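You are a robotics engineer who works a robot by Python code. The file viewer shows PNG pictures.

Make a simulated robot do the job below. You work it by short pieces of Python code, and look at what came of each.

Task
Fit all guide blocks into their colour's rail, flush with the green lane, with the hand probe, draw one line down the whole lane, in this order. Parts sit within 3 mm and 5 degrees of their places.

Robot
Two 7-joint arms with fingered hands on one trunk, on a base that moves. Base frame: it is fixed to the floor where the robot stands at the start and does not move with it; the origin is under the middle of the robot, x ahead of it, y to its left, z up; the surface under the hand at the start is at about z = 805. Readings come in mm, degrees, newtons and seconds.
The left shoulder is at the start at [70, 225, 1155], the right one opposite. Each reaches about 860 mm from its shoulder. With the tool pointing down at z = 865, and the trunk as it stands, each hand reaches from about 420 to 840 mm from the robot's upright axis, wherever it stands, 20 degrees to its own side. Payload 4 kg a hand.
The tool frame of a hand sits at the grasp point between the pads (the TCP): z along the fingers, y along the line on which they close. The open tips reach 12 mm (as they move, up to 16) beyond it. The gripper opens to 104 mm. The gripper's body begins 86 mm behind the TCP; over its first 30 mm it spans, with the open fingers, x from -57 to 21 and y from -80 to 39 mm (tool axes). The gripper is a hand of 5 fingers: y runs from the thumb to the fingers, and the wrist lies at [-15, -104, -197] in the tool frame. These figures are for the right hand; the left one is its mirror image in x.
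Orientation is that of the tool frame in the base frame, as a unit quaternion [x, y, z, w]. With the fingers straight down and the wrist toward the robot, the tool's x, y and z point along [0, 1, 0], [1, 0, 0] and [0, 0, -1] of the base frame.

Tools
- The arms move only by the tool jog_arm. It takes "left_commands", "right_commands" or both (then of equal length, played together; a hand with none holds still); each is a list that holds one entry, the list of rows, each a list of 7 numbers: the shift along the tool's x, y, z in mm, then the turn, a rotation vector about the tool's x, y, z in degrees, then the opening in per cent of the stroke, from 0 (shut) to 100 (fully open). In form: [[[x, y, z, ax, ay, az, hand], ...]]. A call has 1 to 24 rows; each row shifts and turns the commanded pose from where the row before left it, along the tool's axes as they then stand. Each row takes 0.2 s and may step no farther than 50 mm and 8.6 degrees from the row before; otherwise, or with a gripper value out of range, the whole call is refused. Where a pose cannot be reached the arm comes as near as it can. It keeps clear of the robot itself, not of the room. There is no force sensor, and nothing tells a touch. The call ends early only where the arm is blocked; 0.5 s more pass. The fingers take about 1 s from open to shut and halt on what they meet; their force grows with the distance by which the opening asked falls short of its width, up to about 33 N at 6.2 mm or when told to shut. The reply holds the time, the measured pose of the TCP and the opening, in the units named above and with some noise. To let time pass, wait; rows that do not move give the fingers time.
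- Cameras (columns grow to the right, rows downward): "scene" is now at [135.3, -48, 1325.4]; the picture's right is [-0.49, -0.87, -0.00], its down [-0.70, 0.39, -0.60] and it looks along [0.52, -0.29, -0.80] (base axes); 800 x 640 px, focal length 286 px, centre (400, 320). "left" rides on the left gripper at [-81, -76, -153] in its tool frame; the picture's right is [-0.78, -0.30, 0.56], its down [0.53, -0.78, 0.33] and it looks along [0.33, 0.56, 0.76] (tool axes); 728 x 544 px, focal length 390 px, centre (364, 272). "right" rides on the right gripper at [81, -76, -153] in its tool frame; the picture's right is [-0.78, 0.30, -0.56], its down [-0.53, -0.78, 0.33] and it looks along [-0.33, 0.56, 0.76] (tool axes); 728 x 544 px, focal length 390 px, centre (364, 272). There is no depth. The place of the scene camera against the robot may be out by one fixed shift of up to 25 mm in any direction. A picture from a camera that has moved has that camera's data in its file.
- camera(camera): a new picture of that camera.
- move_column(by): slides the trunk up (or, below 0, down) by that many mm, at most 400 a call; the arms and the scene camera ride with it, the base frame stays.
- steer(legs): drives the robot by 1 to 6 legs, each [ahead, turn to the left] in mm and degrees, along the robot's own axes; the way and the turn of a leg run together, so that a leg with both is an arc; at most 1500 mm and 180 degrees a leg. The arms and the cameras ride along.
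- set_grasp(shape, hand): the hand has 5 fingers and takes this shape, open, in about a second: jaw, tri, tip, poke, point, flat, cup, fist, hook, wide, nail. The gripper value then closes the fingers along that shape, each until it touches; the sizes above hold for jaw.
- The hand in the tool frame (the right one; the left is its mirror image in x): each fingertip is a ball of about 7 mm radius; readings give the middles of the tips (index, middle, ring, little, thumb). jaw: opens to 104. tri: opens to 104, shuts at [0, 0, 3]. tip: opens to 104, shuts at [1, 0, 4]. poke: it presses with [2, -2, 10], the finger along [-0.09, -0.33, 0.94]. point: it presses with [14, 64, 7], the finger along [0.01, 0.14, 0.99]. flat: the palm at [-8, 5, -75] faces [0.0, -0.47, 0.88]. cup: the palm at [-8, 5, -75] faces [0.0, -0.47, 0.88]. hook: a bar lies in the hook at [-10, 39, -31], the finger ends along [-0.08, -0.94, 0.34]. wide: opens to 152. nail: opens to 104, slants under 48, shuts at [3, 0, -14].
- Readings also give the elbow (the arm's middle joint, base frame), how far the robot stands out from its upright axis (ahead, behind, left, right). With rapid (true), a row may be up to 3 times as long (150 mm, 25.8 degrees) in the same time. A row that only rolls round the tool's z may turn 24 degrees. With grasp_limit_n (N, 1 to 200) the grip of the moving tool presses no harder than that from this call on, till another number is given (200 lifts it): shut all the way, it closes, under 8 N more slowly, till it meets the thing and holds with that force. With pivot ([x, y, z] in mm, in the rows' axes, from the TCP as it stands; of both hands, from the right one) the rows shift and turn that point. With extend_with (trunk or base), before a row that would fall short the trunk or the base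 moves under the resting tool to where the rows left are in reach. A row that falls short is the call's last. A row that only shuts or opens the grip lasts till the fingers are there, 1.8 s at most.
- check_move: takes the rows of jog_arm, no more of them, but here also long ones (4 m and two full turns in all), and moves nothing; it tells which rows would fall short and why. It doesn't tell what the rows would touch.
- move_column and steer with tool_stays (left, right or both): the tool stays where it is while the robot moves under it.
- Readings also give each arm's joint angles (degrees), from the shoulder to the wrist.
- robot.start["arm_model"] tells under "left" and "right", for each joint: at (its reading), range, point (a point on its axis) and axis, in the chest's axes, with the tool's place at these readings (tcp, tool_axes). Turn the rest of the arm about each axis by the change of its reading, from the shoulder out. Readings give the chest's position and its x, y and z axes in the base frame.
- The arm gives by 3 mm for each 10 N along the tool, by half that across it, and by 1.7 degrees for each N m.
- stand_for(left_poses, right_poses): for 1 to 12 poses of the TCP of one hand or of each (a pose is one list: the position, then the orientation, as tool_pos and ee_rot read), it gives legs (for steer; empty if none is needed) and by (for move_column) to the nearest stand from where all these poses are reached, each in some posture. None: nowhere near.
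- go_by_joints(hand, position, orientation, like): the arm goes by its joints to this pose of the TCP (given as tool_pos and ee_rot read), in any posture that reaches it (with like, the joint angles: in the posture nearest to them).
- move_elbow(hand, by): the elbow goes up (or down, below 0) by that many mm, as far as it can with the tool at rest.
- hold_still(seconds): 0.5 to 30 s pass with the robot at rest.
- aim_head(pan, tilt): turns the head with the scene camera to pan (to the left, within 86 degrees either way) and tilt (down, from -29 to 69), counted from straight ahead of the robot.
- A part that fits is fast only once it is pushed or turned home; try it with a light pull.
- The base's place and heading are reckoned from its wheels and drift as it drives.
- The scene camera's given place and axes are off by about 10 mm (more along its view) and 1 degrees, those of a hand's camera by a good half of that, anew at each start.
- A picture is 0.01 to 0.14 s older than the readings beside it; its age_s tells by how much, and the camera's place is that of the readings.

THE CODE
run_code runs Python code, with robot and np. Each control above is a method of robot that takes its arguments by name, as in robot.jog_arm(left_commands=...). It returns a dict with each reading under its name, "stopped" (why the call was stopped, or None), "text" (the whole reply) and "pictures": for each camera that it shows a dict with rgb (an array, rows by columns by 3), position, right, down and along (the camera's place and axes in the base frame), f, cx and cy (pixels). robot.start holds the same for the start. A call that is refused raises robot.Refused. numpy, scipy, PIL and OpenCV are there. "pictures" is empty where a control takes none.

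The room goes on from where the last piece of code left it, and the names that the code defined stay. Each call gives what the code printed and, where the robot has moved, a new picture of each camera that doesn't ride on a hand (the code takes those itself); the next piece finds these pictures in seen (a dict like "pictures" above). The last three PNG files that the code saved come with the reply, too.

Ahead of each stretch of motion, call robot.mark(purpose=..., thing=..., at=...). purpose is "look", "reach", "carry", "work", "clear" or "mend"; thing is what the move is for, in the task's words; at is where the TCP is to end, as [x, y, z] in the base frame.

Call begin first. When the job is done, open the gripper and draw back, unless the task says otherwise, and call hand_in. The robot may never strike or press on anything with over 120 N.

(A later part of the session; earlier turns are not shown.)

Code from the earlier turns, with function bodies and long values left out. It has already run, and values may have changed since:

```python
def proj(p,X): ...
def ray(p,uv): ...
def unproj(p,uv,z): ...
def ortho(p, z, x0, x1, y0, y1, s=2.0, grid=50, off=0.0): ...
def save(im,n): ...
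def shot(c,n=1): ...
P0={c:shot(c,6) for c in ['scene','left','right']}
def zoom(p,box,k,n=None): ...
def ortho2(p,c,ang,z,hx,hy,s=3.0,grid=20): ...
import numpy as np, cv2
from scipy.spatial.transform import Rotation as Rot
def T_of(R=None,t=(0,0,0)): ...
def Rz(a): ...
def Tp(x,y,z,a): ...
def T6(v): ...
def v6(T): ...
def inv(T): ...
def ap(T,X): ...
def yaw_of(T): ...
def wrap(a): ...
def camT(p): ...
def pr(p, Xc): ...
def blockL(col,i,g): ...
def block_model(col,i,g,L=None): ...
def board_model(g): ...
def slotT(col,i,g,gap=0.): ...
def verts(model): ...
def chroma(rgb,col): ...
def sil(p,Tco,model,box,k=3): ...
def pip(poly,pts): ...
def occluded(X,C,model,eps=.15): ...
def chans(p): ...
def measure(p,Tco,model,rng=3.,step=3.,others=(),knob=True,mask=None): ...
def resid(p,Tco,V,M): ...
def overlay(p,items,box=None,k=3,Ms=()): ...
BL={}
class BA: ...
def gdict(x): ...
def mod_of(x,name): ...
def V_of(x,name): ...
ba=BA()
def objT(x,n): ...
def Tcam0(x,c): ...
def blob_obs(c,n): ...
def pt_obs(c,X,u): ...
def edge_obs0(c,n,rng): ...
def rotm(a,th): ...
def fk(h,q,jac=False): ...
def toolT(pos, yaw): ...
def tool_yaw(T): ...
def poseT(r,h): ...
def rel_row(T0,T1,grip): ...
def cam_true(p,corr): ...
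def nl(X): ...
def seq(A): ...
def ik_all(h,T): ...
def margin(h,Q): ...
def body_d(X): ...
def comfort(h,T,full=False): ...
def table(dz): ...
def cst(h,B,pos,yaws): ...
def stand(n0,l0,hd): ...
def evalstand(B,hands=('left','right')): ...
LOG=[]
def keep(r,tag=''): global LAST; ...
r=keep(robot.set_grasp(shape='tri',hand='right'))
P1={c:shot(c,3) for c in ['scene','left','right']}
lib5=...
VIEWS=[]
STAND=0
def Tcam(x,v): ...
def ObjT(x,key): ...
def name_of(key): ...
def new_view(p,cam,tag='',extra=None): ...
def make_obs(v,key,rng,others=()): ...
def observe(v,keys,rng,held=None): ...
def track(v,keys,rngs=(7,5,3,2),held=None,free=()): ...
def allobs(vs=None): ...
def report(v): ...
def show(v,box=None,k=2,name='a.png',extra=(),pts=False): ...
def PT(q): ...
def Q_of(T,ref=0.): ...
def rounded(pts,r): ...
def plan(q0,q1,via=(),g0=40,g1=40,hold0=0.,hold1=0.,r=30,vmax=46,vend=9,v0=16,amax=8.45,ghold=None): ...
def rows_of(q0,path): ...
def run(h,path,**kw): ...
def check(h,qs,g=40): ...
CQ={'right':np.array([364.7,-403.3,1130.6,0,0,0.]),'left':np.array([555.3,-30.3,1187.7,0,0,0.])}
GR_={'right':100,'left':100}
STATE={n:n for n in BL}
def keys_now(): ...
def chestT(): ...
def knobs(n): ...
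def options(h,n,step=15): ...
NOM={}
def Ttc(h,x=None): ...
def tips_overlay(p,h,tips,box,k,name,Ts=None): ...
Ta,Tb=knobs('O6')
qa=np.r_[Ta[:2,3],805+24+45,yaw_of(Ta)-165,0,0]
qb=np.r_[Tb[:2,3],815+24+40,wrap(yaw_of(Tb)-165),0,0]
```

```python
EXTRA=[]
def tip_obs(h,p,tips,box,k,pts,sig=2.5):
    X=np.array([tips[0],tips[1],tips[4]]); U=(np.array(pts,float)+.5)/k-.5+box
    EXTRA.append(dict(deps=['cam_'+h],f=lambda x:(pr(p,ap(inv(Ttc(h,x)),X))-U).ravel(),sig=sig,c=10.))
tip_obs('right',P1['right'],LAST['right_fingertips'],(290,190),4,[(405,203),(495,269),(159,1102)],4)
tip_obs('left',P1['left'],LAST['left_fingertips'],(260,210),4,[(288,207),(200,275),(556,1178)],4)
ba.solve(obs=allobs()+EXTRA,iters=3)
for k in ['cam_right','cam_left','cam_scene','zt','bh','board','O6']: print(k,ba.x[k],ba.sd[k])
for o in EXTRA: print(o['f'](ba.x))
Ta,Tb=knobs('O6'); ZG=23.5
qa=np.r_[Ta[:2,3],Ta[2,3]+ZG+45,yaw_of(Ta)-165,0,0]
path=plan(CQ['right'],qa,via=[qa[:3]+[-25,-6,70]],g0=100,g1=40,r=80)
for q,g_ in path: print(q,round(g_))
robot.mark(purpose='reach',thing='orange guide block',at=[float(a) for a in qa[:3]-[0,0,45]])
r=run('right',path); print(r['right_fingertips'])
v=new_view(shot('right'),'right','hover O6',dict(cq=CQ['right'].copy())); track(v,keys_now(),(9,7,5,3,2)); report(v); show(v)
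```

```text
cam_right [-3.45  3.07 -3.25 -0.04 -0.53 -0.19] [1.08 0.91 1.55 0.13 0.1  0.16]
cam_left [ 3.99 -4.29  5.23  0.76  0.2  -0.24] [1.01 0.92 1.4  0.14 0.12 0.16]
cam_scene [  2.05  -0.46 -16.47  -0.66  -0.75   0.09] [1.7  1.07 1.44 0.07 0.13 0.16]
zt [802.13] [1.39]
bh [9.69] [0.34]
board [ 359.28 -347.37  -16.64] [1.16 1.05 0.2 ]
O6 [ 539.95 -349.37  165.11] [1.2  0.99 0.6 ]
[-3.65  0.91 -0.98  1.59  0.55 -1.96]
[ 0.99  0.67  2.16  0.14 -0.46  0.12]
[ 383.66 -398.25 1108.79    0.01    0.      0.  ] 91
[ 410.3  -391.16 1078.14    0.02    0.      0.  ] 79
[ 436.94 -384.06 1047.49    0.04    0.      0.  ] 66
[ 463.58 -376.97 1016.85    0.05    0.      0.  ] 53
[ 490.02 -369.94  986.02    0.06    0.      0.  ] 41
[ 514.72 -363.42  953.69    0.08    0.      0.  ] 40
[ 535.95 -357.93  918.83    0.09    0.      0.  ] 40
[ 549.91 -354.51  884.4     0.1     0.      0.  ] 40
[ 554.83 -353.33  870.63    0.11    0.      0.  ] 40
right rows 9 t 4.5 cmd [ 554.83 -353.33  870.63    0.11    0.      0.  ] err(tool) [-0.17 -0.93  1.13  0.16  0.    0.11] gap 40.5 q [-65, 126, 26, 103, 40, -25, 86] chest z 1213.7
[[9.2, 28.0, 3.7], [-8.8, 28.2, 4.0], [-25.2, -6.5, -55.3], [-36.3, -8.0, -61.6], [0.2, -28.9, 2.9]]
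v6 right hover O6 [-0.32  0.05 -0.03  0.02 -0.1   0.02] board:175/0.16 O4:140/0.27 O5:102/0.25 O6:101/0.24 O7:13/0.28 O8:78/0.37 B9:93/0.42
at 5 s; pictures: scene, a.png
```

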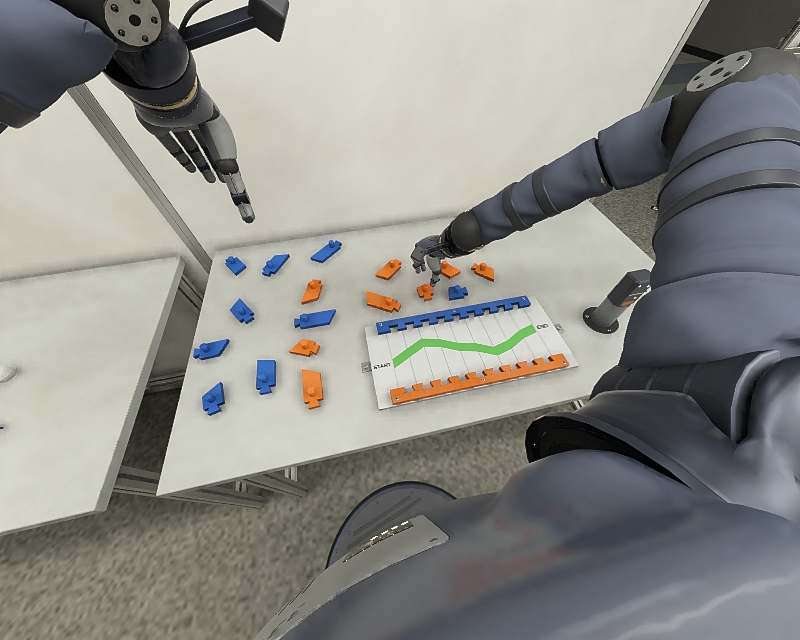

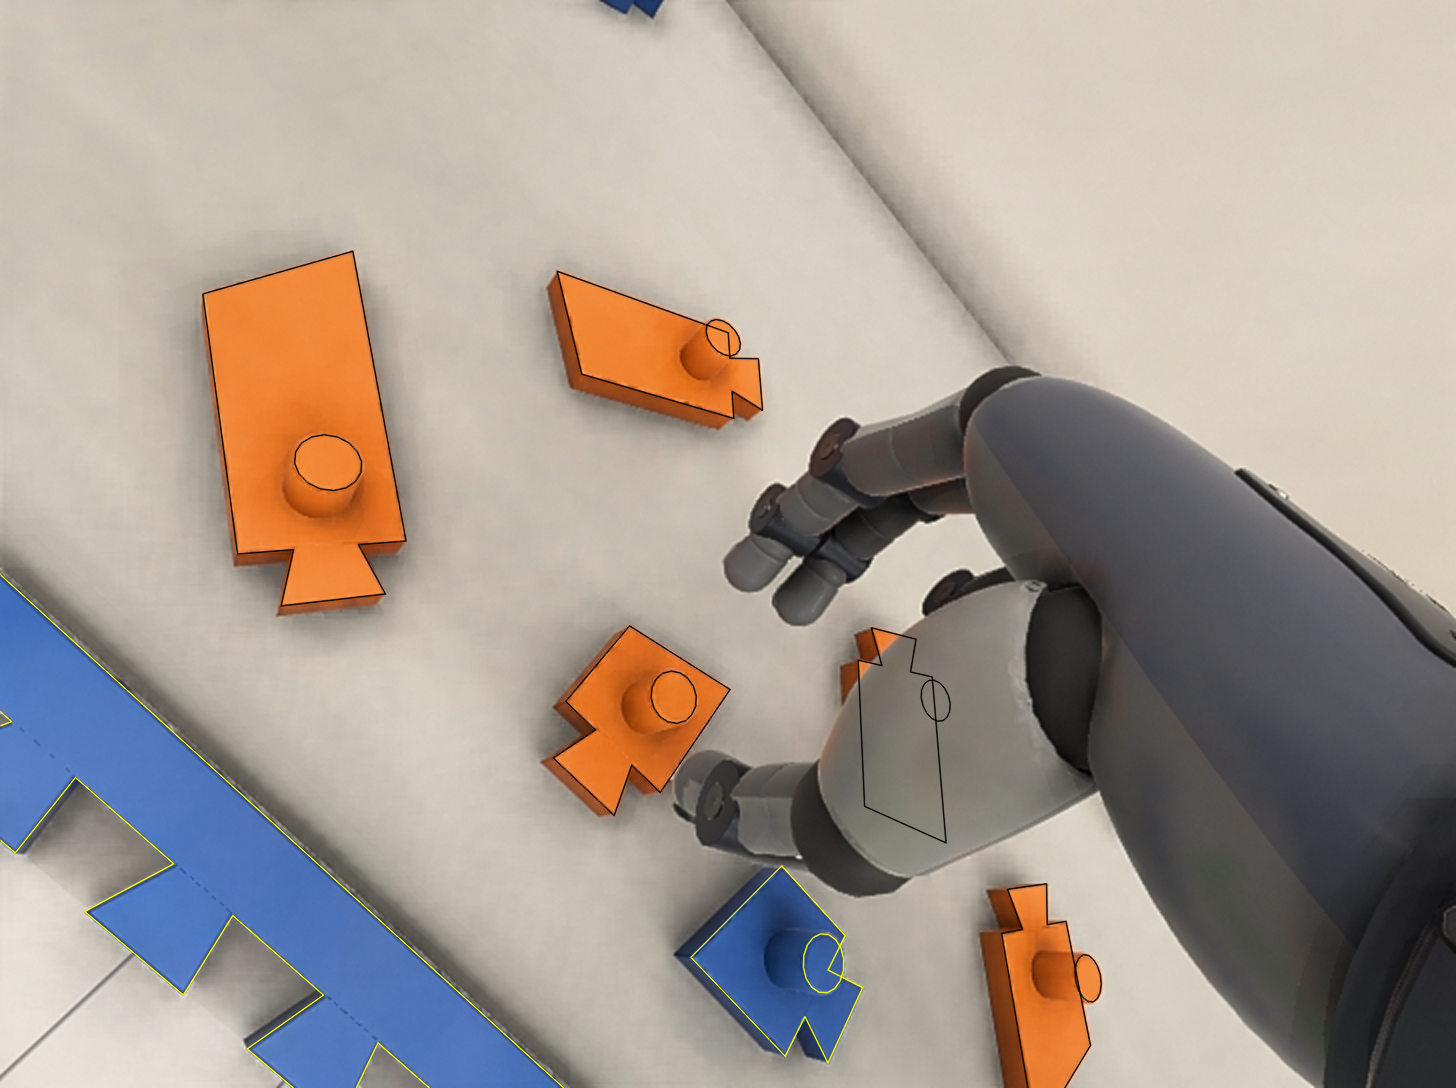

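```python
def refine(iters=2,keys=('gb','gr','cam_right','cam_left','zt','bh','board'),re=None):
    for it in range(iters):
        ba.solve(obs=allobs()+EXTRA,iters=2)
        for v in (VIEWS[-3:] if re is None else re): observe(v,v['keys'],2,v['held'])
    for k in keys: print(k,ba.x[k],ba.sd[k])
refine(); report(v)
tips_overlay(v['p'],'right',LAST['right_fingertips'],(320,220,460,440),6,'a.png',[(Ttc('right'),(0,255,0))])
Ta,Tb=knobs('O6'); print(Ta[:3,3],yaw_of(Ta))
Tt=Tcam(ba.x,v)@inv(Ttc('right')); print(Q_of(Tt),CQ['right'])
```

```text
gb [38.66 14.82 23.73 14.04 10.56 15.33  7.44 18.68 -1.71] [0.07 0.33 0.32 0.07 0.13 0.08 0.09 0.17 0.1 ]
gr [ 74.01  11.33  29.8  199.47  16.44  25.05  13.87  11.77] [0.05 0.18 0.05 0.16 0.17 0.16 0.04 0.06]
cam_right [-3.69  2.93 -3.67 -0.07 -0.5  -0.11] [1.02 0.88 1.4  0.1  0.08 0.13]
cam_left [ 4.15 -4.34  4.83  0.82  0.18 -0.18] [1.   0.91 1.38 0.12 0.11 0.14]
zt [802.5] [1.32]
bh [9.61] [0.21]
board [ 359.15 -347.11  -16.73] [1.06 1.03 0.15]
v6 right hover O6 [-0.3   0.04  0.04  0.   -0.02  0.01] board:176/0.10 O4:142/0.17 O5:102/0.21 O6:101/0.21 O7:13/0.27 O8:77/0.23 B9:93/0.29
[ 554.57 -353.18  802.5 ] 165.28108236443182
[ 552.77 -353.37  869.35   -0.      0.08    0.02] [ 554.83 -353.33  870.63    0.11    0.      0.  ]
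at 5 s; pictures: a.png
```

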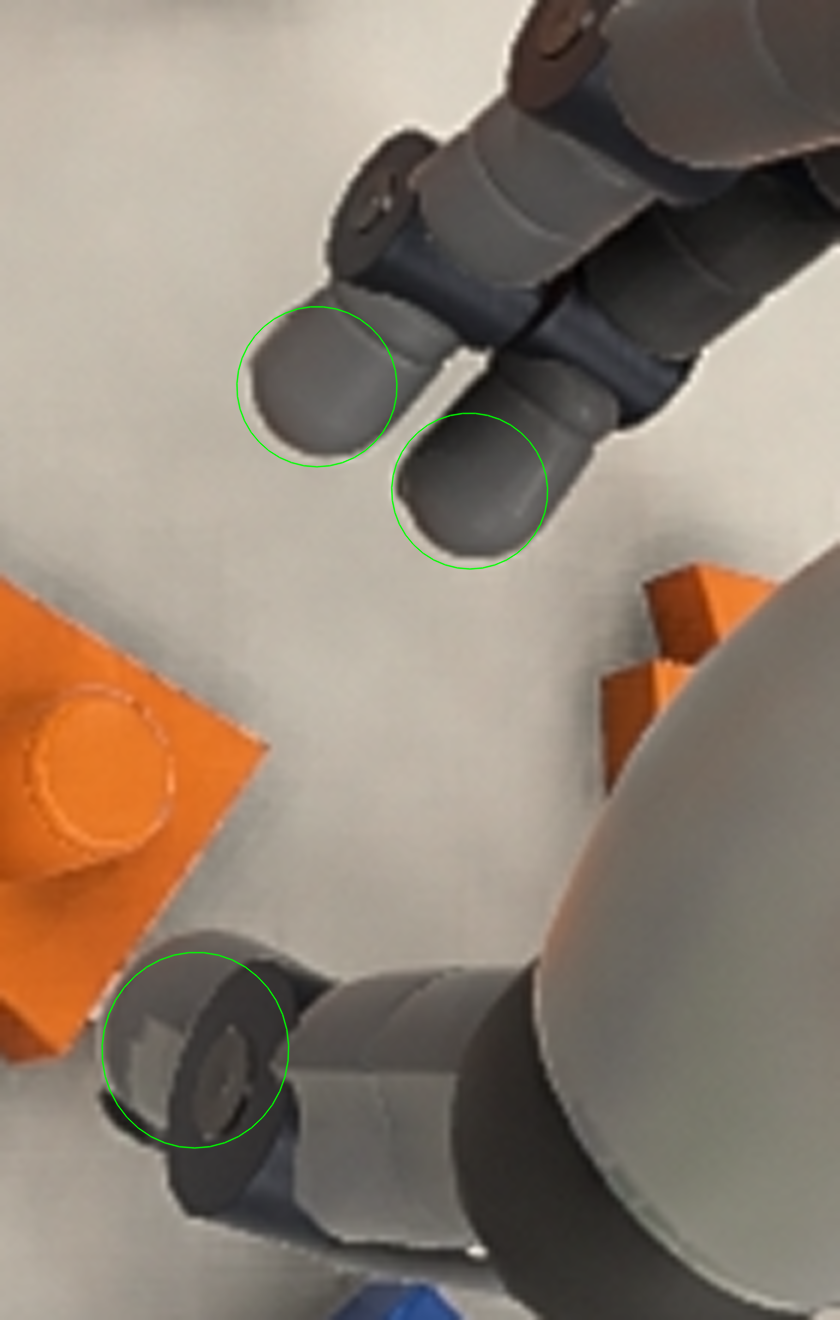

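```python
tip_obs('right',v['p'],LAST['right_fingertips'],(320,220),6,[(324,381),(470,483),(200,1040)],2.5)
ZG=24.; KOFF=np.array([.2,1.0])
def tool_seen(v): return Tcam(ba.x,v)@inv(Ttc(v['cam']))
def grasp(h,n,v,force=15):
    Tk=ObjT(ba.x,n)@Tp(-gdict(ba.x)['k'],0,0,0); Tt=tool_seen(v)
    d=ap(inv(Tt),Tk[:3,3]+[0,0,ZG])-[KOFF[0]*(1 if h=='right' else -1),KOFF[1],0]
    q0=CQ[h]; q1=q0.copy(); q1[:3]=ap(PT(q0),d); print('shift in tool',d)
    path=plan(q0,q1,via=[np.r_[q1[:2],(q0[2]*.6+q1[2]*.4)]],g0=GR_[h],g1=30,r=10,vend=7)
    path.append((q1,0))
    robot.mark(purpose='reach',thing=('orange' if n[0]=='O' else 'blue')+' guide block',at=[float(a) for a in q1[:3]])
    r=run(h,path,grasp_limit_n=force); print(r[h+'_fingertips']); return r
r=grasp('right','O6',v)
pg=shot('right'); zoom(pg,(230,200,500,470),4,'a.png')
```

```text
shift in tool [-0.02  0.86 42.85]
right rows 3 t 6.7 cmd [ 555.69 -353.35  827.77    0.11    0.      0.  ] err(tool) [-2.15 -1.4  -0.93  0.    0.    0.11] gap 7.3 q [-66, 143, 8, 98, 0, -19, 142] chest z 1213.2
[[8.5, 11.5, 4.0], [-9.6, 9.0, 4.5], [-24.3, -6.9, -57.0], [-36.8, -8.5, -62.3], [-0.6, -13.0, 2.9]]
at 7 s; pictures: scene, a.png
```

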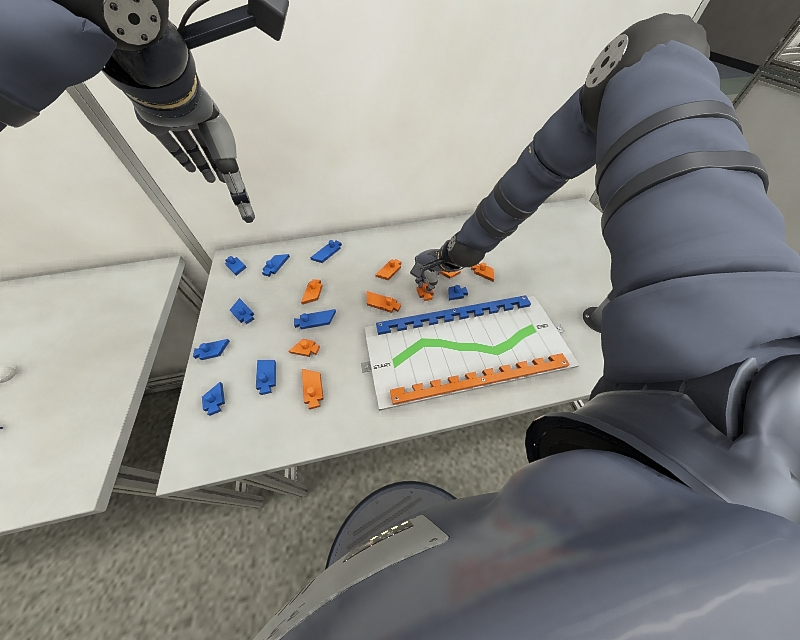

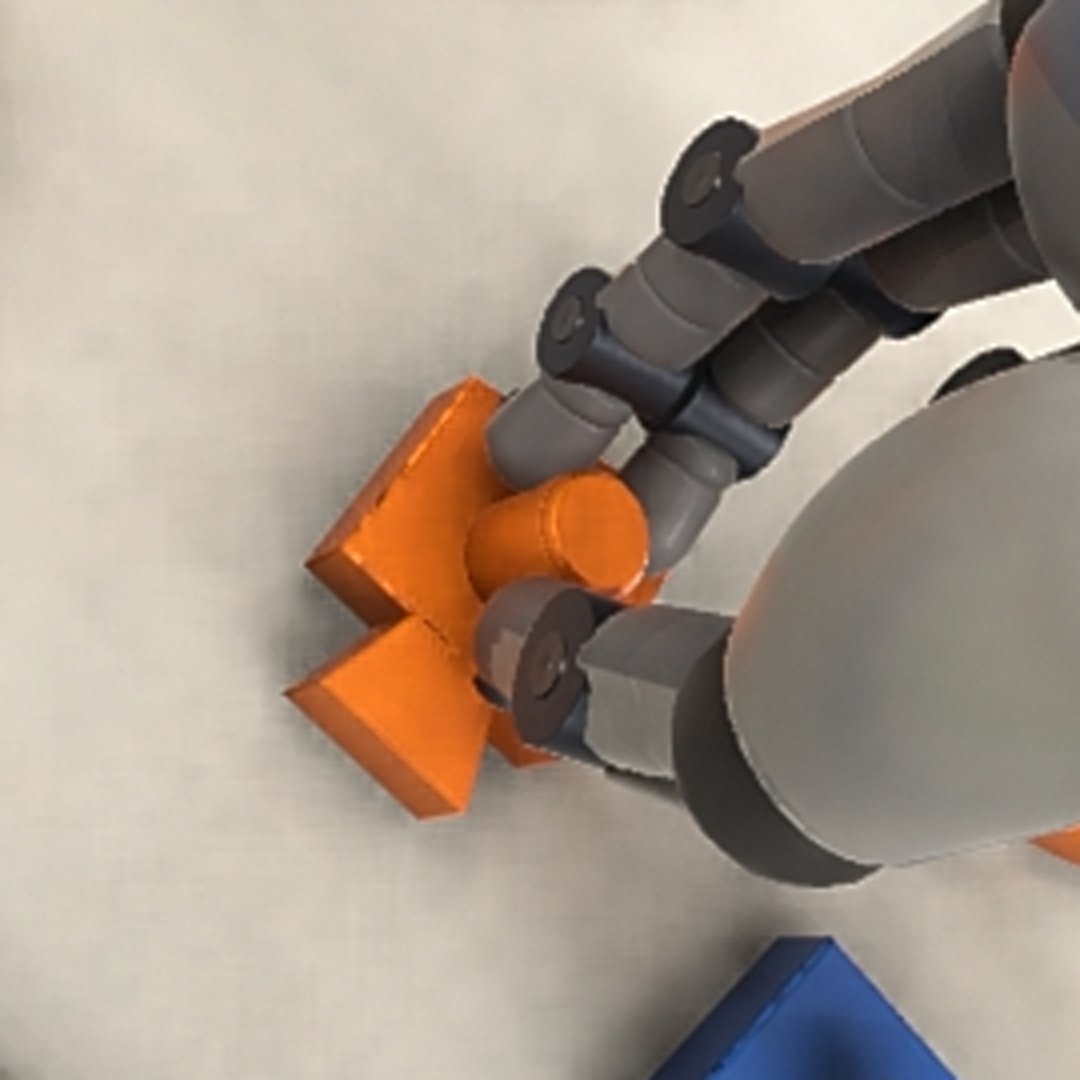

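```python
def fit_held(p,h,n,T0,rngs=(8,6,4,3,2,2),sig=(3,3,3,4,4,6),others=(),verbose=True):
    """T0: block in camera frame; the fit turns about the knob"""
    g=gdict(ba.x); K=Tp(-g['k'],0,20,0); mod=mod_of(ba.x,n); V=verts(mod); b=BA(); b.add('d',np.zeros(6),np.array(sig,float)); bias=ba.x['bias_'+h]
    Tf=lambda x:T0@K@T6(x['d'])@inv(K)
    for rng in rngs:
        T=Tf(b.x); M=measure(p,T,mod,rng=rng,step=2.5,others=[(inv(To)@T,mo) for To,mo in others])
        b.obs=[dict(deps=['d'],f=lambda x:resid(p,Tf(x),V,M)+bias[M['typ']],sig=.6,c=rng/4)]; b.solve(iters=4)
    r=b.obs[0]['f'](b.x)
    if verbose: print('held fit n',len(r),'res %.2f'%(1.48*np.median(np.abs(r))),'inl',int((np.abs(r)<.6).sum()),'d',b.x['d'],'sd',b.sd['d'])
    return Tf(b.x),M
STATE['O6']=None
vg=new_view(pg,'right','grasp O6',dict(cq=CQ['right'].copy())); track(vg,keys_now()); report(vg)
Tcb,M=fit_held(pg,'right','O6',inv(Tcam(ba.x,vg))@ObjT(ba.x,'O6'))
Tk=Tp(-gdict(ba.x)['k'],0,0,0)
print('knob foot in tool',(Ttc('right')@Tcb@Tk)[:3,3],'block in world',v6(Tcam(ba.x,vg)@Tcb),Q_of(tool_seen(vg)))
save(overlay(pg,[(Tcb,mod_of(ba.x,'O6'))],(280,270,420,420),7,[M]),'a.png')
Ci=inv(chestT()); qn=np.array(LAST['right_joint angles'])
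def near(h,T,q):
    Q,E,L,_=ik_all(h,Ci@T); ok=margin(h,Q).min(1)>0; return Q[ok],E[ok]
def jpath(h,qa,qb):
    Ts=[chestT()@fk(h,qa+(qb-qa)*t) for t in np.linspace(0,1,21)]; X=np.array([T[:3,3] for T in Ts]); d=X[-1]-X[0]
    t=np.clip((X-X[0])@d/(d@d),0,1); dev=np.linalg.norm(X-X[0]-t[:,None]*d,axis=1)
    return dev.max().round(),X[:,2].min().round(),max(np.degrees(np.arccos(-T[2,2])) for T in Ts).round(),X[:,1].min().round()
Q,E=near('right',toolT([555,-353,900],0),qn); qa=Q[np.abs(Q-qn).sum(1).argmin()]; print(qa)
Q,E=near('right',toolT([281,-408,900],-2),qn)
for q,e in zip(Q,E): print(q.round(),e.round(),jpath('right',qa,q))
```

```text
-50.  -83. -160.] [ 377. -307.   93.] (np.float64(803.0), np.float64(884.0), np.float64(nan), np.float64(-671.0))
[ 115.   16.  131.  142.  -51.  -78. -165.] [ 360. -331.  118.] (np.float64(822.0), np.float64(880.0), np.float64(nan), np.float64(-646.0))
[ 120.   21.  132.  142.  -52.  -72. -170.] [ 340. -355.  140.] (np.float64(840.0), np.float64(875.0), np.float64(nan), np.float64(-620.0))
[-37. 141. -48. 142. -49. -49. 170.] [ 227. -446.  189.] (np.float64(66.0), np.float64(875.0), np.float64(nan), np.float64(-447.0))
[-30. 136. -49. 142. -47. -44. 163.] [ 194. -465.  191.] (np.float64(66.0), np.float64(883.0), np.float64(nan), np.float64(-450.0))
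[-22. 132. -52. 142. -43. -39. 155.] [ 160. -482.  188.] (np.float64(69.0), np.float64(892.0), np.float64(nan), np.float64(-454.0))
[-13. 128. -55. 142. -37. -34. 146.] [ 125. -497.  180.] (np.float64(75.0), np.float64(898.0), np.float64(nan), np.float64(-461.0))
[ -3. 124. -61. 142. -30. -30. 135.] [  90. -509.  169.] (np.float64(86.0), np.float64(900.0), np.float64(nan), np.float64(-471.0))
[  8. 121. -67. 142. -19. -27. 121.] [  56. -518.  153.] (np.float64(102.0), np.float64(900.0), np.float64(nan), np.float64(-486.0))
[ 21. 119. -76. 142.  -7. -25. 105.] [  23. -524.  134.] (np.float64(123.0), np.float64(900.0), np.float64(nan), np.float64(-504.0))
[ 36. 118. -85. 142.   6. -25.  88.] [  -8. -527.  111.] (np.float64(149.0), np.float64(900.0), np.float64(nan), np.float64(-526.0))
[ 51. 118. -96. 142.  19. -27.  72.] [ -36. -527.   85.] (np.float64(177.0), np.float64(900.0), np.float64(nan), np.float64(-550.0))
[  65.  119. -105.  142.   29.  -30.   58.] [ -61. -523.   56.] (np.float64(206.0), np.float64(900.0), np.float64(nan), np.float64(-575.0))
[  78.  121. -114.  142.   37.  -34.   46.] [ -84. -517.   25.] (np.float64(236.0), np.float64(900.0), np.float64(nan), np.float64(-600.0))
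[  89.  124. -120.  142.   43.  -39.   37.] [-102. -507.   -8.] (np.float64(264.0), np.float64(900.0), np.float64(nan), np.float64(-623.0))
[  99.  128. -125.  142.   47.  -44.   29.] [-116. -495.  -41.] (np.float64(293.0), np.float64(900.0), np.float64(nan), np.float64(-644.0))
[ 108.  132. -129.  142.   49.  -49.   23.] [-126. -480.  -75.] (np.float64(320.0), np.float64(900.0), np.float64(nan), np.float64(-664.0))
[ 115.  137. -131.  142.   51.  -55.   17.] [-132. -463. -109.] (np.float64(348.0), np.float64(900.0), np.float64(nan), np.float64(-682.0))
[ 122.  141. -132.  142.   52.  -60.   11.] [-133. -443. -142.] (np.float64(376.0), np.float64(900.0), np.float64(nan), np.float64(-699.0))
[ 128.  146. -133.  142.   52.  -66.    6.] [-130. -422. -174.] (np.float64(404.0), np.float64(899.0), np.float64(nan), np.float64(-713.0))
[125.  25. 133. 142. 128.  66.   6.] [ 316. -379.  158.] (np.float64(812.0), np.float64(863.0), np.float64(nan), np.float64(-456.0))
[131.  30. 133. 142. 128.  61.   1.] [ 289. -403.  173.] (np.float64(821.0), np.float64(857.0), np.float64(nan), np.float64(-443.0))
[137.  35. 133. 142. 129.  55.  -5.] [ 259. -425.  183.] (np.float64(830.0), np.float64(850.0), np.float64(nan), np.float64(-430.0))
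[143.  39. 132. 142. 131.  49. -10.] [ 227. -446.  189.] (np.float64(838.0), np.float64(843.0), np.float64(nan), np.float64(-420.0))
[150.  44. 131. 142. 133.  44. -17.] [ 194. -465.  191.] (np.float64(846.0), np.float64(837.0), np.float64(nan), np.float64(-412.0))
[158.  48. 128. 142. 137.  39. -25.] [ 160. -482.  188.] (np.float64(852.0), np.float64(830.0), np.float64(nan), np.float64(-408.0))
[167.  52. 125. 142. 143.  34. -34.] [ 125. -497.  180.] (np.float64(858.0), np.float64(824.0), np.float64(nan), np.float64(-408.0))
[ -65.   43.   49.  142. -129.   55. -163.] [-132. -463. -109.] (np.float64(147.0), np.float64(882.0), np.float64(nan), np.float64(-408.0))
[ -58.   39.   48.  142. -128.   60. -169.] [-133. -443. -142.] (np.float64(150.0), np.float64(888.0), np.float64(nan), np.float64(-408.0))
[ -29.   16.   49.  142. -131.   89.  168.] [ -73. -328. -280.] (np.float64(157.0), np.float64(900.0), np.float64(nan), np.float64(-408.0))
[ -24.   11.   51.  142. -133.   94.  163.] [ -49. -304. -298.] (np.float64(161.0), np.float64(900.0), np.float64(nan), np.float64(-408.0))
[ -18.    7.   53.  142. -136.   99.  158.] [ -22. -281. -313.] (np.float64(167.0), np.float64(900.0), np.float64(nan), np.float64(-408.0))
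[ -13.    3.   56.  142. -139.  104.  152.] [   8. -258. -323.] (np.float64(173.0), np.float64(900.0), np.float64(nan), np.float64(-412.0))
[  -7.   -1.   59.  142. -142.  109.  146.] [  40. -237. -329.] (np.float64(181.0), np.float64(900.0), np.float64(nan), np.float64(-420.0))
[  -1.   -4.   62.  142. -147.  113.  140.] [  73. -218. -331.] (np.float64(191.0), np.float64(900.0), np.float64(nan), np.float64(-435.0))
[ 74. -10. 111. 142. 147. 113.  52.] [ 383. -188.  -99.] (np.float64(703.0), np.float64(895.0), np.float64(nan), np.float64(-604.0))
[ 80.  -7. 115. 142. 143. 109.  46.] [ 393. -203.  -65.] (np.float64(717.0), np.float64(892.0), np.float64(nan), np.float64(-586.0))
[ 86.  -4. 119. 142. 139. 104.  40.] [ 399. -220.  -31.] (np.float64(731.0), np.float64(889.0), np.float64(nan), np.float64(-569.0))
[ 92.  -0. 122. 142. 136. 100.  35.] [ 400. -240.    3.] (np.float64(744.0), np.float64(887.0), np.float64(nan), np.float64(-552.0))
[ 98.   3. 125. 142. 133.  94.  29.] [ 397. -261.   35.] (np.float64(757.0), np.float64(884.0), np.float64(nan), np.float64(-534.0))
[104.   7. 127. 142. 131.  89.  25.] [ 389. -283.   65.] (np.float64(769.0), np.float64(881.0), np.float64(nan), np.float64(-517.0))
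[109.  12. 129. 142. 130.  83.  20.] [ 377. -307.   93.] (np.float64(780.0), np.float64(878.0), np.float64(nan), np.float64(-502.0))
[115.  16. 131. 142. 129.  78.  15.] [ 360. -331.  118.] (np.float64(791.0), np.float64(874.0), np.float64(nan), np.float64(-486.0))
[120.  21. 132. 142. 128.  72.  10.] [ 340. -355.  140.] (np.float64(802.0), np.float64(869.0), np.float64(nan), np.float64(-471.0))
[-43. 145. -47. 142. 129.  55.  -5.] [ 259. -425.  183.] (np.float64(90.0), np.float64(857.0), np.float64(nan), np.float64(-408.0))
[-37. 141. -48. 142. 131.  49. -10.] [ 227. -446.  189.] (np.float64(77.0), np.float64(863.0), np.float64(nan), np.float64(-408.0))
[-30. 136. -49. 142. 133.  44. -17.] [ 194. -465.  191.] (np.float64(62.0), np.float64(870.0), np.float64(nan), np.float64(-408.0))
[-22. 132. -52. 142. 137.  39. -25.] [ 160. -482.  188.] (np.float64(46.0), np.float64(878.0), np.float64(nan), np.float64(-408.0))
[-13. 128. -55. 142. 143.  34. -34.] [ 125. -497.  180.] (np.float64(29.0), np.float64(886.0), np.float64(nan), np.float64(-408.0))
[ -3. 124. -61. 142. 150.  30. -45.] [  90. -509.  169.] (np.float64(17.0), np.float64(894.0), np.float64(nan), np.float64(-408.0))
[  8. 121. -67. 142. 161.  27. -59.] [  56. -518.  153.] (np.float64(29.0), np.float64(900.0), np.float64(nan), np.float64(-409.0))
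[  51.  118.  -96.  142. -161.   27. -108.] [ -36. -527.   85.] (np.float64(163.0), np.float64(900.0), np.float64(nan), np.float64(-510.0))
[  65.  119. -105.  142. -151.   30. -122.] [ -61. -523.   56.] (np.float64(188.0), np.float64(900.0), np.float64(nan), np.float64(-528.0))
[  78.  121. -114.  142. -143.   34. -134.] [ -84. -517.   25.] (np.float64(211.0), np.float64(900.0), np.float64(nan), np.float64(-543.0))
[  89.  124. -120.  142. -137.   39. -143.] [-102. -507.   -8.] (np.float64(232.0), np.float64(900.0), np.float64(nan), np.float64(-555.0))
[  99.  128. -125.  142. -133.   44. -151.] [-116. -495.  -41.] (np.float64(250.0), np.float64(900.0), np.float64(nan), np.float64(-565.0))
[ 108.  132. -129.  142. -131.   49. -157.] [-126. -480.  -75.] (np.float64(267.0), np.float64(900.0), np.float64(nan), np.float64(-572.0))
[ 115.  137. -131.  142. -129.   55. -163.] [-132. -463. -109.] (np.float64(283.0), np.float64(900.0), np.float64(nan), np.float64(-579.0))
[ 122.  141. -132.  142. -128.   60. -169.] [-133. -443. -142.] (np.float64(299.0), np.float64(900.0), np.float64(nan), np.float64(-584.0))
at 7 s; pictures: a.png
```

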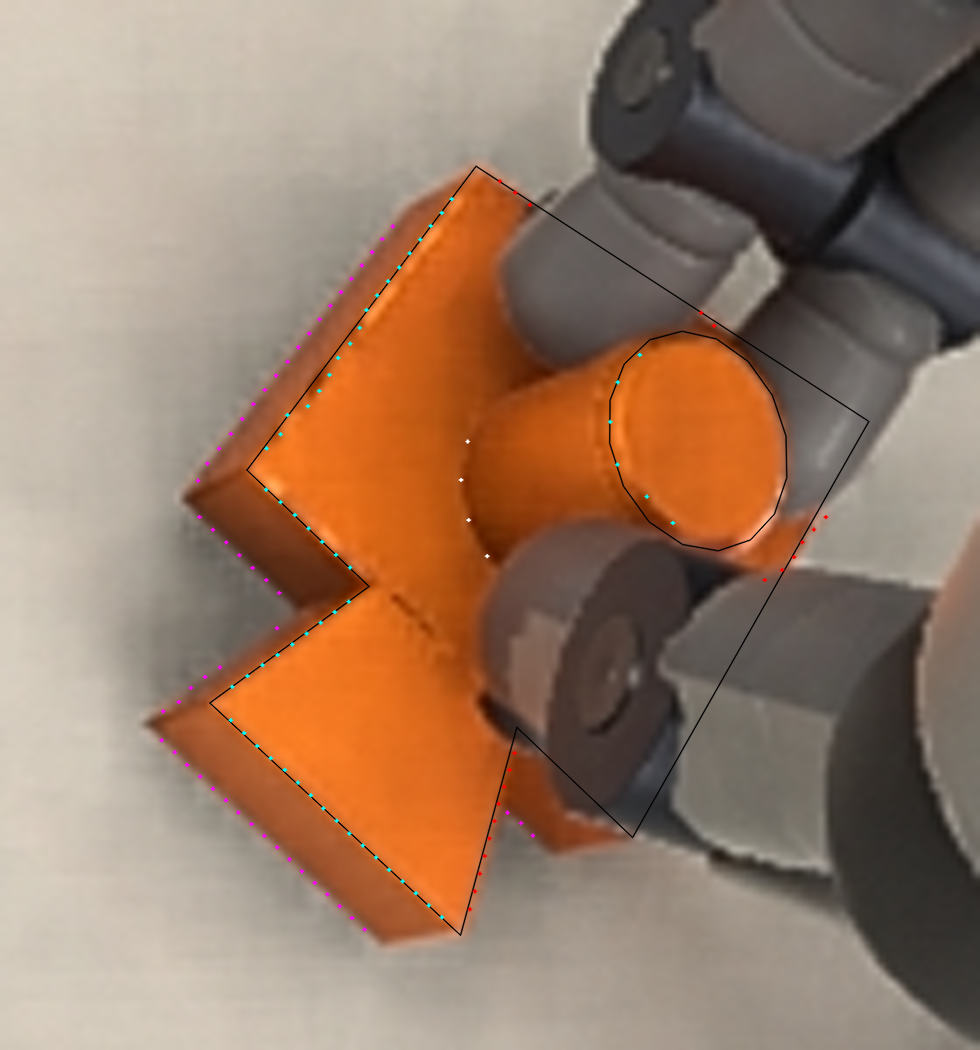

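```python
print('knob foot in tool',(Ttc('right')@Tcb@Tk)[:3,3],'block in world',(Tcam(ba.x,vg)@Tcb)[:3,2:].T,yaw_of(Tcam(ba.x,vg)@Tcb),Q_of(tool_seen(vg))); report(vg)
def jpath(h,qa,qb):
    Ts=[chestT()@fk(h,qa+(qb-qa)*t) for t in np.linspace(0,1,15)]; X=np.array([T[:3,3] for T in Ts]); d=X[-1]-X[0]+1e-6
    t=np.clip((X-X[0])@d/(d@d),0,1); dev=np.linalg.norm(X-X[0]-t[:,None]*d,axis=1)
    return np.array([dev.max(),X[:,2].min(),max(np.degrees(np.arccos(np.clip(-T[2,2],-1,1))) for T in Ts),np.hypot(X[:,0]-255,X[:,1]+689).min()]).round()
def best_jp(qa,T,k=3):
    Q,E=near('right',T,qa); m=(Q[:,1]<80)&(Q[:,5]<0)&(margin('right',Q)[:,[0,1,2,4,5,6]].min(1)>12)
    L=sorted([(jpath('right',qa,q),q.round(),e.round()) for q,e in zip(Q[m],E[m])],key=lambda a:a[0][0])
    for a in L[:k]: print('   ',*a)
Q,E=near('right',toolT([555,-353,870],0),qn); qa=Q[np.abs(Q-qn).sum(1).argmin()]; print('with block',qa)
for pos in ([281,-408,880],[350,-395,890],[420,-380,890],[555,-353,880]): print(pos); best_jp(qa,toolT(pos,-2),2)
Q,E=near('right',toolT([281,-408,880],-2),qn); qa=Q[np.abs(Q-[0,124,-60,140,-30,-30,135]).sum(1).argmin()]; print('after placing',qa)
best_jp(qa,toolT([543,-540,880],-19))
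Q,E=near('right',toolT([410,-410,880],-2),qn)
for q,e in zip(Q,E):
    if q[5]<0 and 60<q[1]<120: print(q.round(),e.round())
```

```text
knob foot in tool [ 1.4   0.48 23.8 ] block in world [[   0.01   -0.      1.  ]
 [ 539.61 -349.23  803.05]] 166.3128828794056 [ 554.01 -354.26  826.67   -0.01   -0.01    0.  ]
v7 right grasp O6 [-0.66  0.22  0.14  0.1   0.02  0.03] board:180/0.15 O4:210/0.24 O5:112/0.21 O7:15/0.44 O8:76/0.47 B9:87/0.34
with block [-58.13 141.94   6.98 102.83  12.88 -17.3  129.23]
[281, -408, 880]
    [ 36. 866.   4. 279.] [-53.  34.  43. 140.  50. -62.   6.] [-133. -421. -171.]
    [ 51. 870.   5. 272.] [-48.  29.  43. 140.  50. -67.   1.] [-128. -398. -201.]
[350, -395, 890]
    [ 24. 869.   3. 309.] [-52.  59.  35. 135.  44. -56.  31.] [ -47. -513. -112.]
    [ 41. 870.   5. 308.] [-45.  53.  33. 135.  45. -61.  25.] [ -52. -496. -145.]
[420, -380, 890]
    [ 65. 870.   7. 333.] [-30.  78.  10. 127.  42. -53.  48.] [  53. -548.  -69.]
    [ 80. 870.   8. 324.] [-26.  71.  10. 127.  43. -57.  42.] [  42. -538. -102.]
[555, -353, 880]
    [253. 869.  21. 263.] [ 20.  49. -18. 104.  38. -71.  26.] [ 165. -468. -203.]
    [254. 870.  20. 261.] [ 24.  54. -26. 104.  40. -67.  31.] [ 167. -487. -177.]
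after placing [-10.15 120.95 -57.23 139.74 -32.12 -33.67 136.5 ]
    [ 37. 878.  24. 261.] [ 14.  62. -10.  87.  48. -60.  25.] [ 128. -514. -150.]
    [ 40. 878.  22. 249.] [ 17.  67. -18.  87.  51. -56.  29.] [ 128. -525. -125.]
    [ 41. 879.  26. 269.] [ 13.  57.  -3.  87.  44. -64.  21.] [ 131. -500. -173.]
[-48.  77.  26. 125.  44. -47.  43.] [  32. -548.  -59.]
[-39.  71.  21. 125.  45. -52.  37.] [  21. -539.  -91.]
[-33.  65.  19. 125.  46. -56.  31.] [  12. -526. -124.]
[-28. 116. -19. 125.  10. -25. 107.] [ 150. -525.  113.]
[-22. 110. -21. 125.  20. -27.  92.] [ 126. -538.   90.]
[-13. 104. -26. 125.  29. -30.  79.] [ 103. -548.   64.]
[  6.  98. -40. 125.  35. -33.  68.] [  82. -553.   35.]
[ 58.  95. -88. 125.  39. -38.  58.] [  63. -555.    5.]
[ 113.   98. -139.  125.   42.  -42.   50.] [  46. -554.  -26.]
at 7 s; pictures: none, as the robot has not moved
```

```python
def StandT():
    if not STAND: return np.eye(4)
    s=ba.x['stand%d'%STAND]; return Tp(s[0],s[1],0,s[2])
def slotW(n,dz=0,off=(0,0,0)):
    b=BL[n]; return objT(ba.x,'board')@slotT(b['col'],b['i'],gdict(ba.x))@Tp(off[0],off[1],dz,off[2])
HELD={'right':dict(n='O6',Tcb=Tcb)}
Ttb=Ttc('right')@Tcb
qt=Q_of(slotW('O6',44)@inv(Ttb),0); qt[4:]=0; print(qt)
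robot.mark(purpose='carry',thing='orange guide block',at=[float(a) for a in qt[:3]-[0,0,44]])
q1=CQ['right']+[-12,-2,58,0,0,0]
r=run('right',plan(CQ['right'],q1,via=[CQ['right'][:3]+[0,0,30]],g0=0,g1=0,vend=25))
qa=np.array(r['right_joint angles']); best_jp(qa,PT(qt),4)
pl=shot('right'); T2,M=fit_held(pl,'right','O6',Tcb,rngs=(4,3,2,2)); print(v6(inv(Tcb)@T2))
```

```text
[ 279.11 -408.1   879.91   -3.05    0.      0.  ]
right rows 2 t 8.3 cmd [ 543.69 -355.35  885.77    0.11    0.      0.  ] err(tool) [ 1.85 -1.39 -1.43  0.    0.    0.11] gap 9.3 q [-54, 142, 4, 106, 13, -18, 129] chest z 1213.5
    [ 23. 875.   5. 282.] [-53.  34.  43. 140.  49. -62.   8.] [-136. -420. -170.]
    [ 37. 880.   6. 278.] [-48.  29.  43. 140.  49. -67.   2.] [-130. -396. -200.]
    [ 53. 880.   8. 271.] [-43.  24.  44. 140.  49. -73.  -3.] [-120. -371. -227.]
    [ 71. 880.  10. 263.] [-38.  19.  45. 140.  48. -78.  -8.] [-106. -346. -252.]
held fit n 117 res 0.25 inl 104 d [-1.21  0.58 -0.87 -0.8  -0.01 -2.14] sd [0.24 0.22 0.52 0.44 0.34 0.2 ]
[-1.22 -0.27 -0.86 -0.8  -0.01 -2.14]
at 8 s; pictures: scene
```

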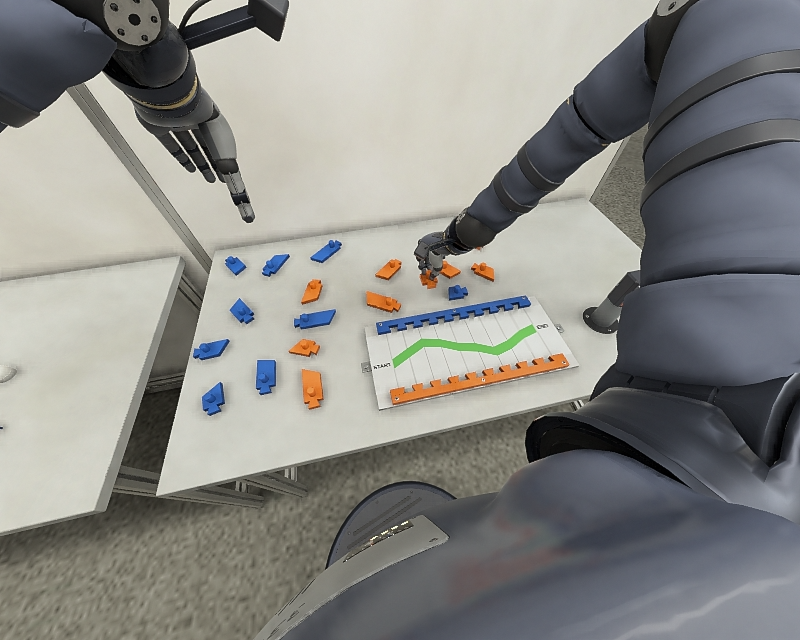

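```python
print(LAST['right_fingertips'])
Tcb=T2; Ttb=Ttc('right')@Tcb
qt=Q_of(slotW('O6',42)@inv(Ttb),0); qt[4:]=0
T=PT(qt)
r=keep(robot.go_by_joints(hand='right',position=[float(a) for a in T[:3,3]],orientation=[float(a) for a in Rot.from_matrix(T[:3,:3]).as_quat()],like=[-48,29,43,140,49,-67,2]))
CQ['right']=qt.copy()
print(qt,r['stopped'],r['clock'],r['right_tool_pos'],r['right_joint angles'],r['right_finger_gap'],r['right_fingertips'],r['chest position'])
def look_held(h,n,tag,rngs=(7,5,3,2,2),pic=True):
    p=shot(h); v=new_view(p,h,tag,dict(cq=CQ[h].copy())); mod=mod_of(ba.x,n)
    T0=HELD[h]['Tcb']
    track(v,keys_now(),rngs[:2],held=(Tcam(ba.x,v)@T0,mod))
    T,M=fit_held(p,h,n,T0,rngs=(5,4,3,2,2))
    track(v,keys_now(),rngs[2:],held=(Tcam(ba.x,v)@T,mod)); HELD[h]['Tcb']=T; v['Tcb']=T; v['Mh']=M; v['hn']=n
    e=inv(slotW(n))@Tcam(ba.x,v)@T; v['e']=e
    report(v); print('block in slot frame',v6(e))
    if pic:
        Ti=inv(Tcam(ba.x,v)); save(overlay(p,[(Ti@ObjT(ba.x,o['n']),mod_of(ba.x,name_of(o['n']))) for o in v['obs']]+[(T,mod)],(160,170,560,500),3,[M]),'a.png')
    return v
HELD['right']['Tcb']=Tcb
v=look_held('right','O6','over slot')
```

```text
[[8.4, 10.1, 4.3], [-9.6, 9.0, 4.5], [-24.4, -3.6, -64.6], [-36.8, -6.4, -69.7], [0.6, -12.1, 2.6]]
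[ 278.15 -407.2   878.79   -0.9     0.      0.  ] None 13.3 [278.1, -408.0, 878.4] [-49.1, 30.0, 43.2, 139.1, 50.3, -65.5, 0.7] 6.3 [[8.4, 10.1, 4.3], [-9.6, 9.0, 4.5], [-24.4, -3.6, -64.6], [-36.8, -6.4, -69.7], [-0.5, -11.9, 2.9]] [-1.4, -0.9, 1215.8]
held fit n 93 res 0.26 inl 82 d [ 0.77 -0.07  0.78  1.3   0.05  2.73] sd [0.29 0.23 0.56 0.4  0.41 0.23]
v8 right over slot [ 1.   -0.82 -0.66  0.02  0.01 -0.06] board:980/0.16 O7:55/0.23 O8:13/0.35 O9:45/0.22 B9:50/0.18
block in slot frame [ 0.79  0.89 42.84  0.44 -0.74  2.5 ]
at 13 s; pictures: scene, a.png
```

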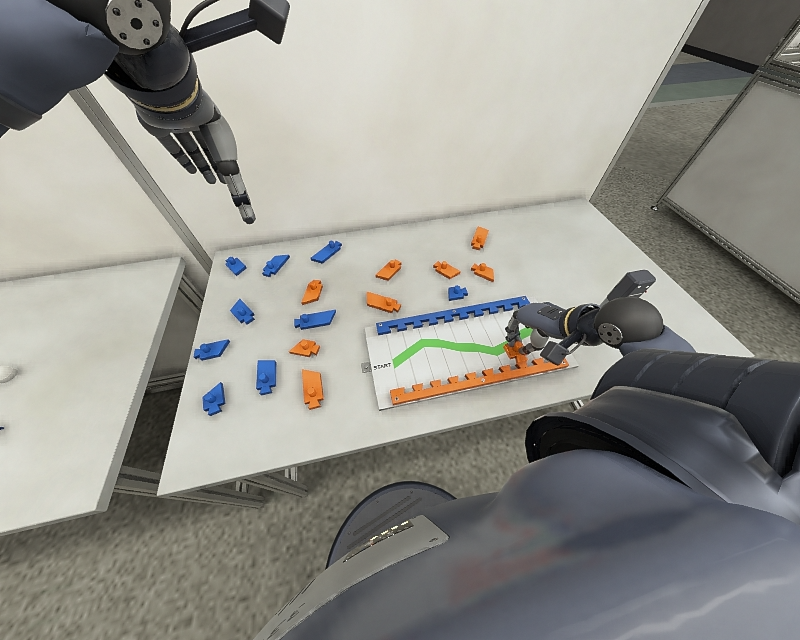

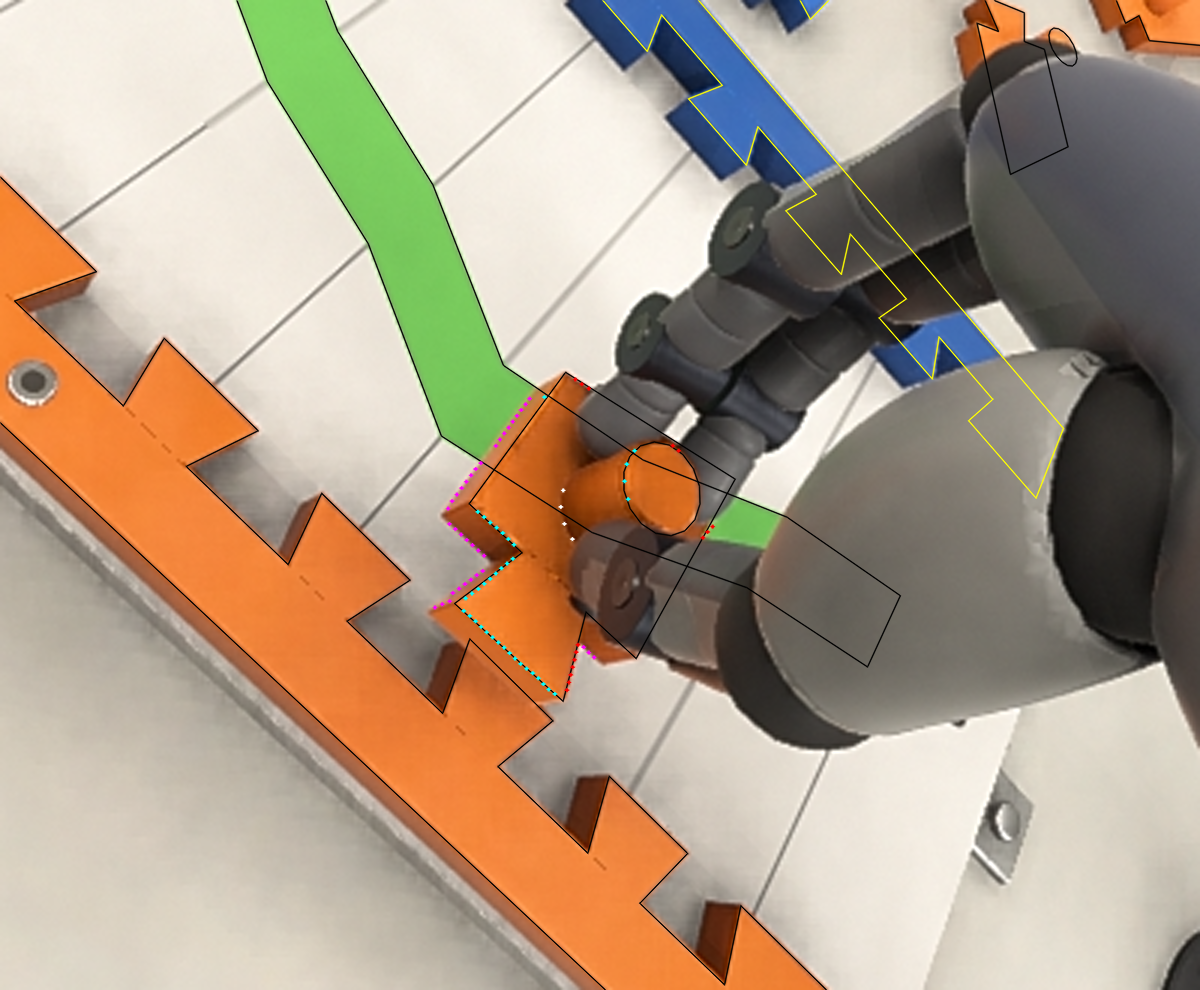

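```python
refine(re=VIEWS[6:])
print(ba.x['bias_right'])
for vv in VIEWS[6:9]:
    for o in vv['obs']:
        if o['n']!='board' and len(o['M']['t'])>70:
            T0=inv(Tcam(ba.x,vv))@ObjT(ba.x,o['n']); print(vv['key'],o['n'],end=' '); fit_held(vv['p'],'right',o['n'],T0,rngs=(2,2))
def edge_res(o):
    r=o['f'](ba.x); M=o['M']; d={}
    for i,ty,a in zip(M['i0'],M['typ'],r): d.setdefault((int(i),int(ty)),[]).append(a)
    return {k:(len(a),round(float(np.median(a)),2)) for k,a in d.items() if len(a)>2}
for vv in VIEWS[6:8]:
    for o in vv['obs']:
        if o['n'] in('O4','O6','B9'): print(vv['key'],o['n'],edge_res(o))
zoom(VIEWS[7]['p'],(0,100,260,400),5,'b.png')
```

```text
gb [38.74 15.01 23.82 14.04 10.54 15.34  7.46 18.59 -1.71] [0.05 0.22 0.22 0.05 0.08 0.06 0.07 0.11 0.08]
gr [ 74.03  11.47  29.82 199.68  16.27  25.13  13.88  11.81] [0.04 0.07 0.04 0.12 0.1  0.09 0.02 0.04]
cam_right [-4.01  3.24 -3.9  -0.08 -0.48 -0.07] [0.61 0.61 1.27 0.07 0.06 0.09]
cam_left [ 4.13 -4.02  4.9   0.87  0.21 -0.13] [0.95 0.81 1.16 0.1  0.1  0.11]
zt [802.29] [1.12]
bh [9.44] [0.12]
board [ 358.62 -347.01  -16.8 ] [0.78 0.77 0.11]
[ 0.13 -0.19 -0.16 -0.06 -1.03]
v6 O4 held fit n 224 res 0.14 inl 204 d [-0.19  0.23 -0.74 -0.16  0.36  0.06] sd [0.09 0.12 0.34 0.29 0.19 0.06]
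v6 O5 held fit n 159 res 0.12 inl 154 d [-0.17 -0.25  0.31  0.14  0.03  0.03] sd [0.24 0.35 0.45 0.28 0.3  0.27]
v6 O6 held fit n 154 res 0.19 inl 151 d [-0.05 -0.02 -0.09  0.04 -0.11  0.01] sd [0.16 0.13 0.39 0.34 0.29 0.18]
v6 O8 held fit n 116 res 0.16 inl 112 d [ 0.14  0.91  0.74 -0.14 -0.44  0.56] sd [0.21 0.9  0.72 0.29 0.37 0.51]
v6 B9 held fit n 142 res 0.19 inl 131 d [ 0.26  0.29 -0.45 -0.68 -0.09 -0.  ] sd [0.28 0.18 0.48 0.32 0.3  0.17]
v7 O4 held fit n 327 res 0.21 inl 304 d [ 0.06  0.1   0.13 -0.57 -0.07  0.01] sd [0.07 0.06 0.18 0.17 0.1  0.04]
v7 O5 held fit n 175 res 0.12 inl 172 d [-0.13 -0.28  0.29  0.28  0.03  0.1 ] sd [0.22 0.33 0.35 0.21 0.22 0.24]
v7 O8 held fit n 115 res 0.22 inl 113 d [ 0.2   1.65  1.02 -0.21  1.11 -1.71] sd [0.2  1.01 0.65 0.24 0.43 0.63]
v7 B9 held fit n 133 res 0.24 inl 119 d [ 0.17  0.2  -0.24 -0.46 -0.23 -0.08] sd [0.29 0.17 0.39 0.27 0.23 0.17]
v6 O4 {(0, 0): (35, 0.05), (1, 0): (18, 0.01), (10, 4): (31, 0.35), (3, 1): (5, -0.11), (11, 2): (5, 0.16), (12, 4): (5, -0.55), (5, 1): (11, 0.01), (13, 2): (11, -0.14), (6, 0): (5, -0.12), (7, 1): (4, -0.06)}
v6 O6 {(0, 0): (14, -0.02), (1, 0): (13, 0.12), (2, 1): (11, -0.14), (10, 2): (11, -0.16), (3, 1): (3, -0.22), (11, 2): (3, 0.22), (12, 4): (5, 0.38), (5, 1): (9, 0.07), (13, 2): (9, 0.19), (6, 0): (5, -0.06), (7, 1): (3, -0.09)}
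v6 B9 {(0, 0): (10, 0.27), (1, 1): (10, 0.13), (9, 2): (8, -0.17), (2, 1): (15, 0.24), (10, 2): (15, -0.01), (3, 0): (4, 0.02), (4, 1): (5, 0.15), (5, 0): (9, -0.01)}
v7 O4 {(0, 0): (41, -0.03), (1, 0): (21, 0.1), (2, 1): (36, 0.24), (10, 2): (37, -0.37), (3, 1): (7, -0.2), (11, 2): (7, 0.13), (12, 4): (7, -0.25), (5, 1): (14, -0.02), (13, 2): (11, 0.1), (6, 0): (7, -0.21), (7, 1): (5, -0.04), (15, 2): (3, 0.14)}
v7 B9 {(0, 0): (12, 0.23), (1, 1): (14, 0.16), (9, 2): (5, -0.33), (2, 1): (16, 0.53), (10, 2): (17, -0.0), (3, 0): (3, -0.18), (4, 1): (3, 0.15), (5, 0): (8, -0.17)}
at 13 s; pictures: b.png
```

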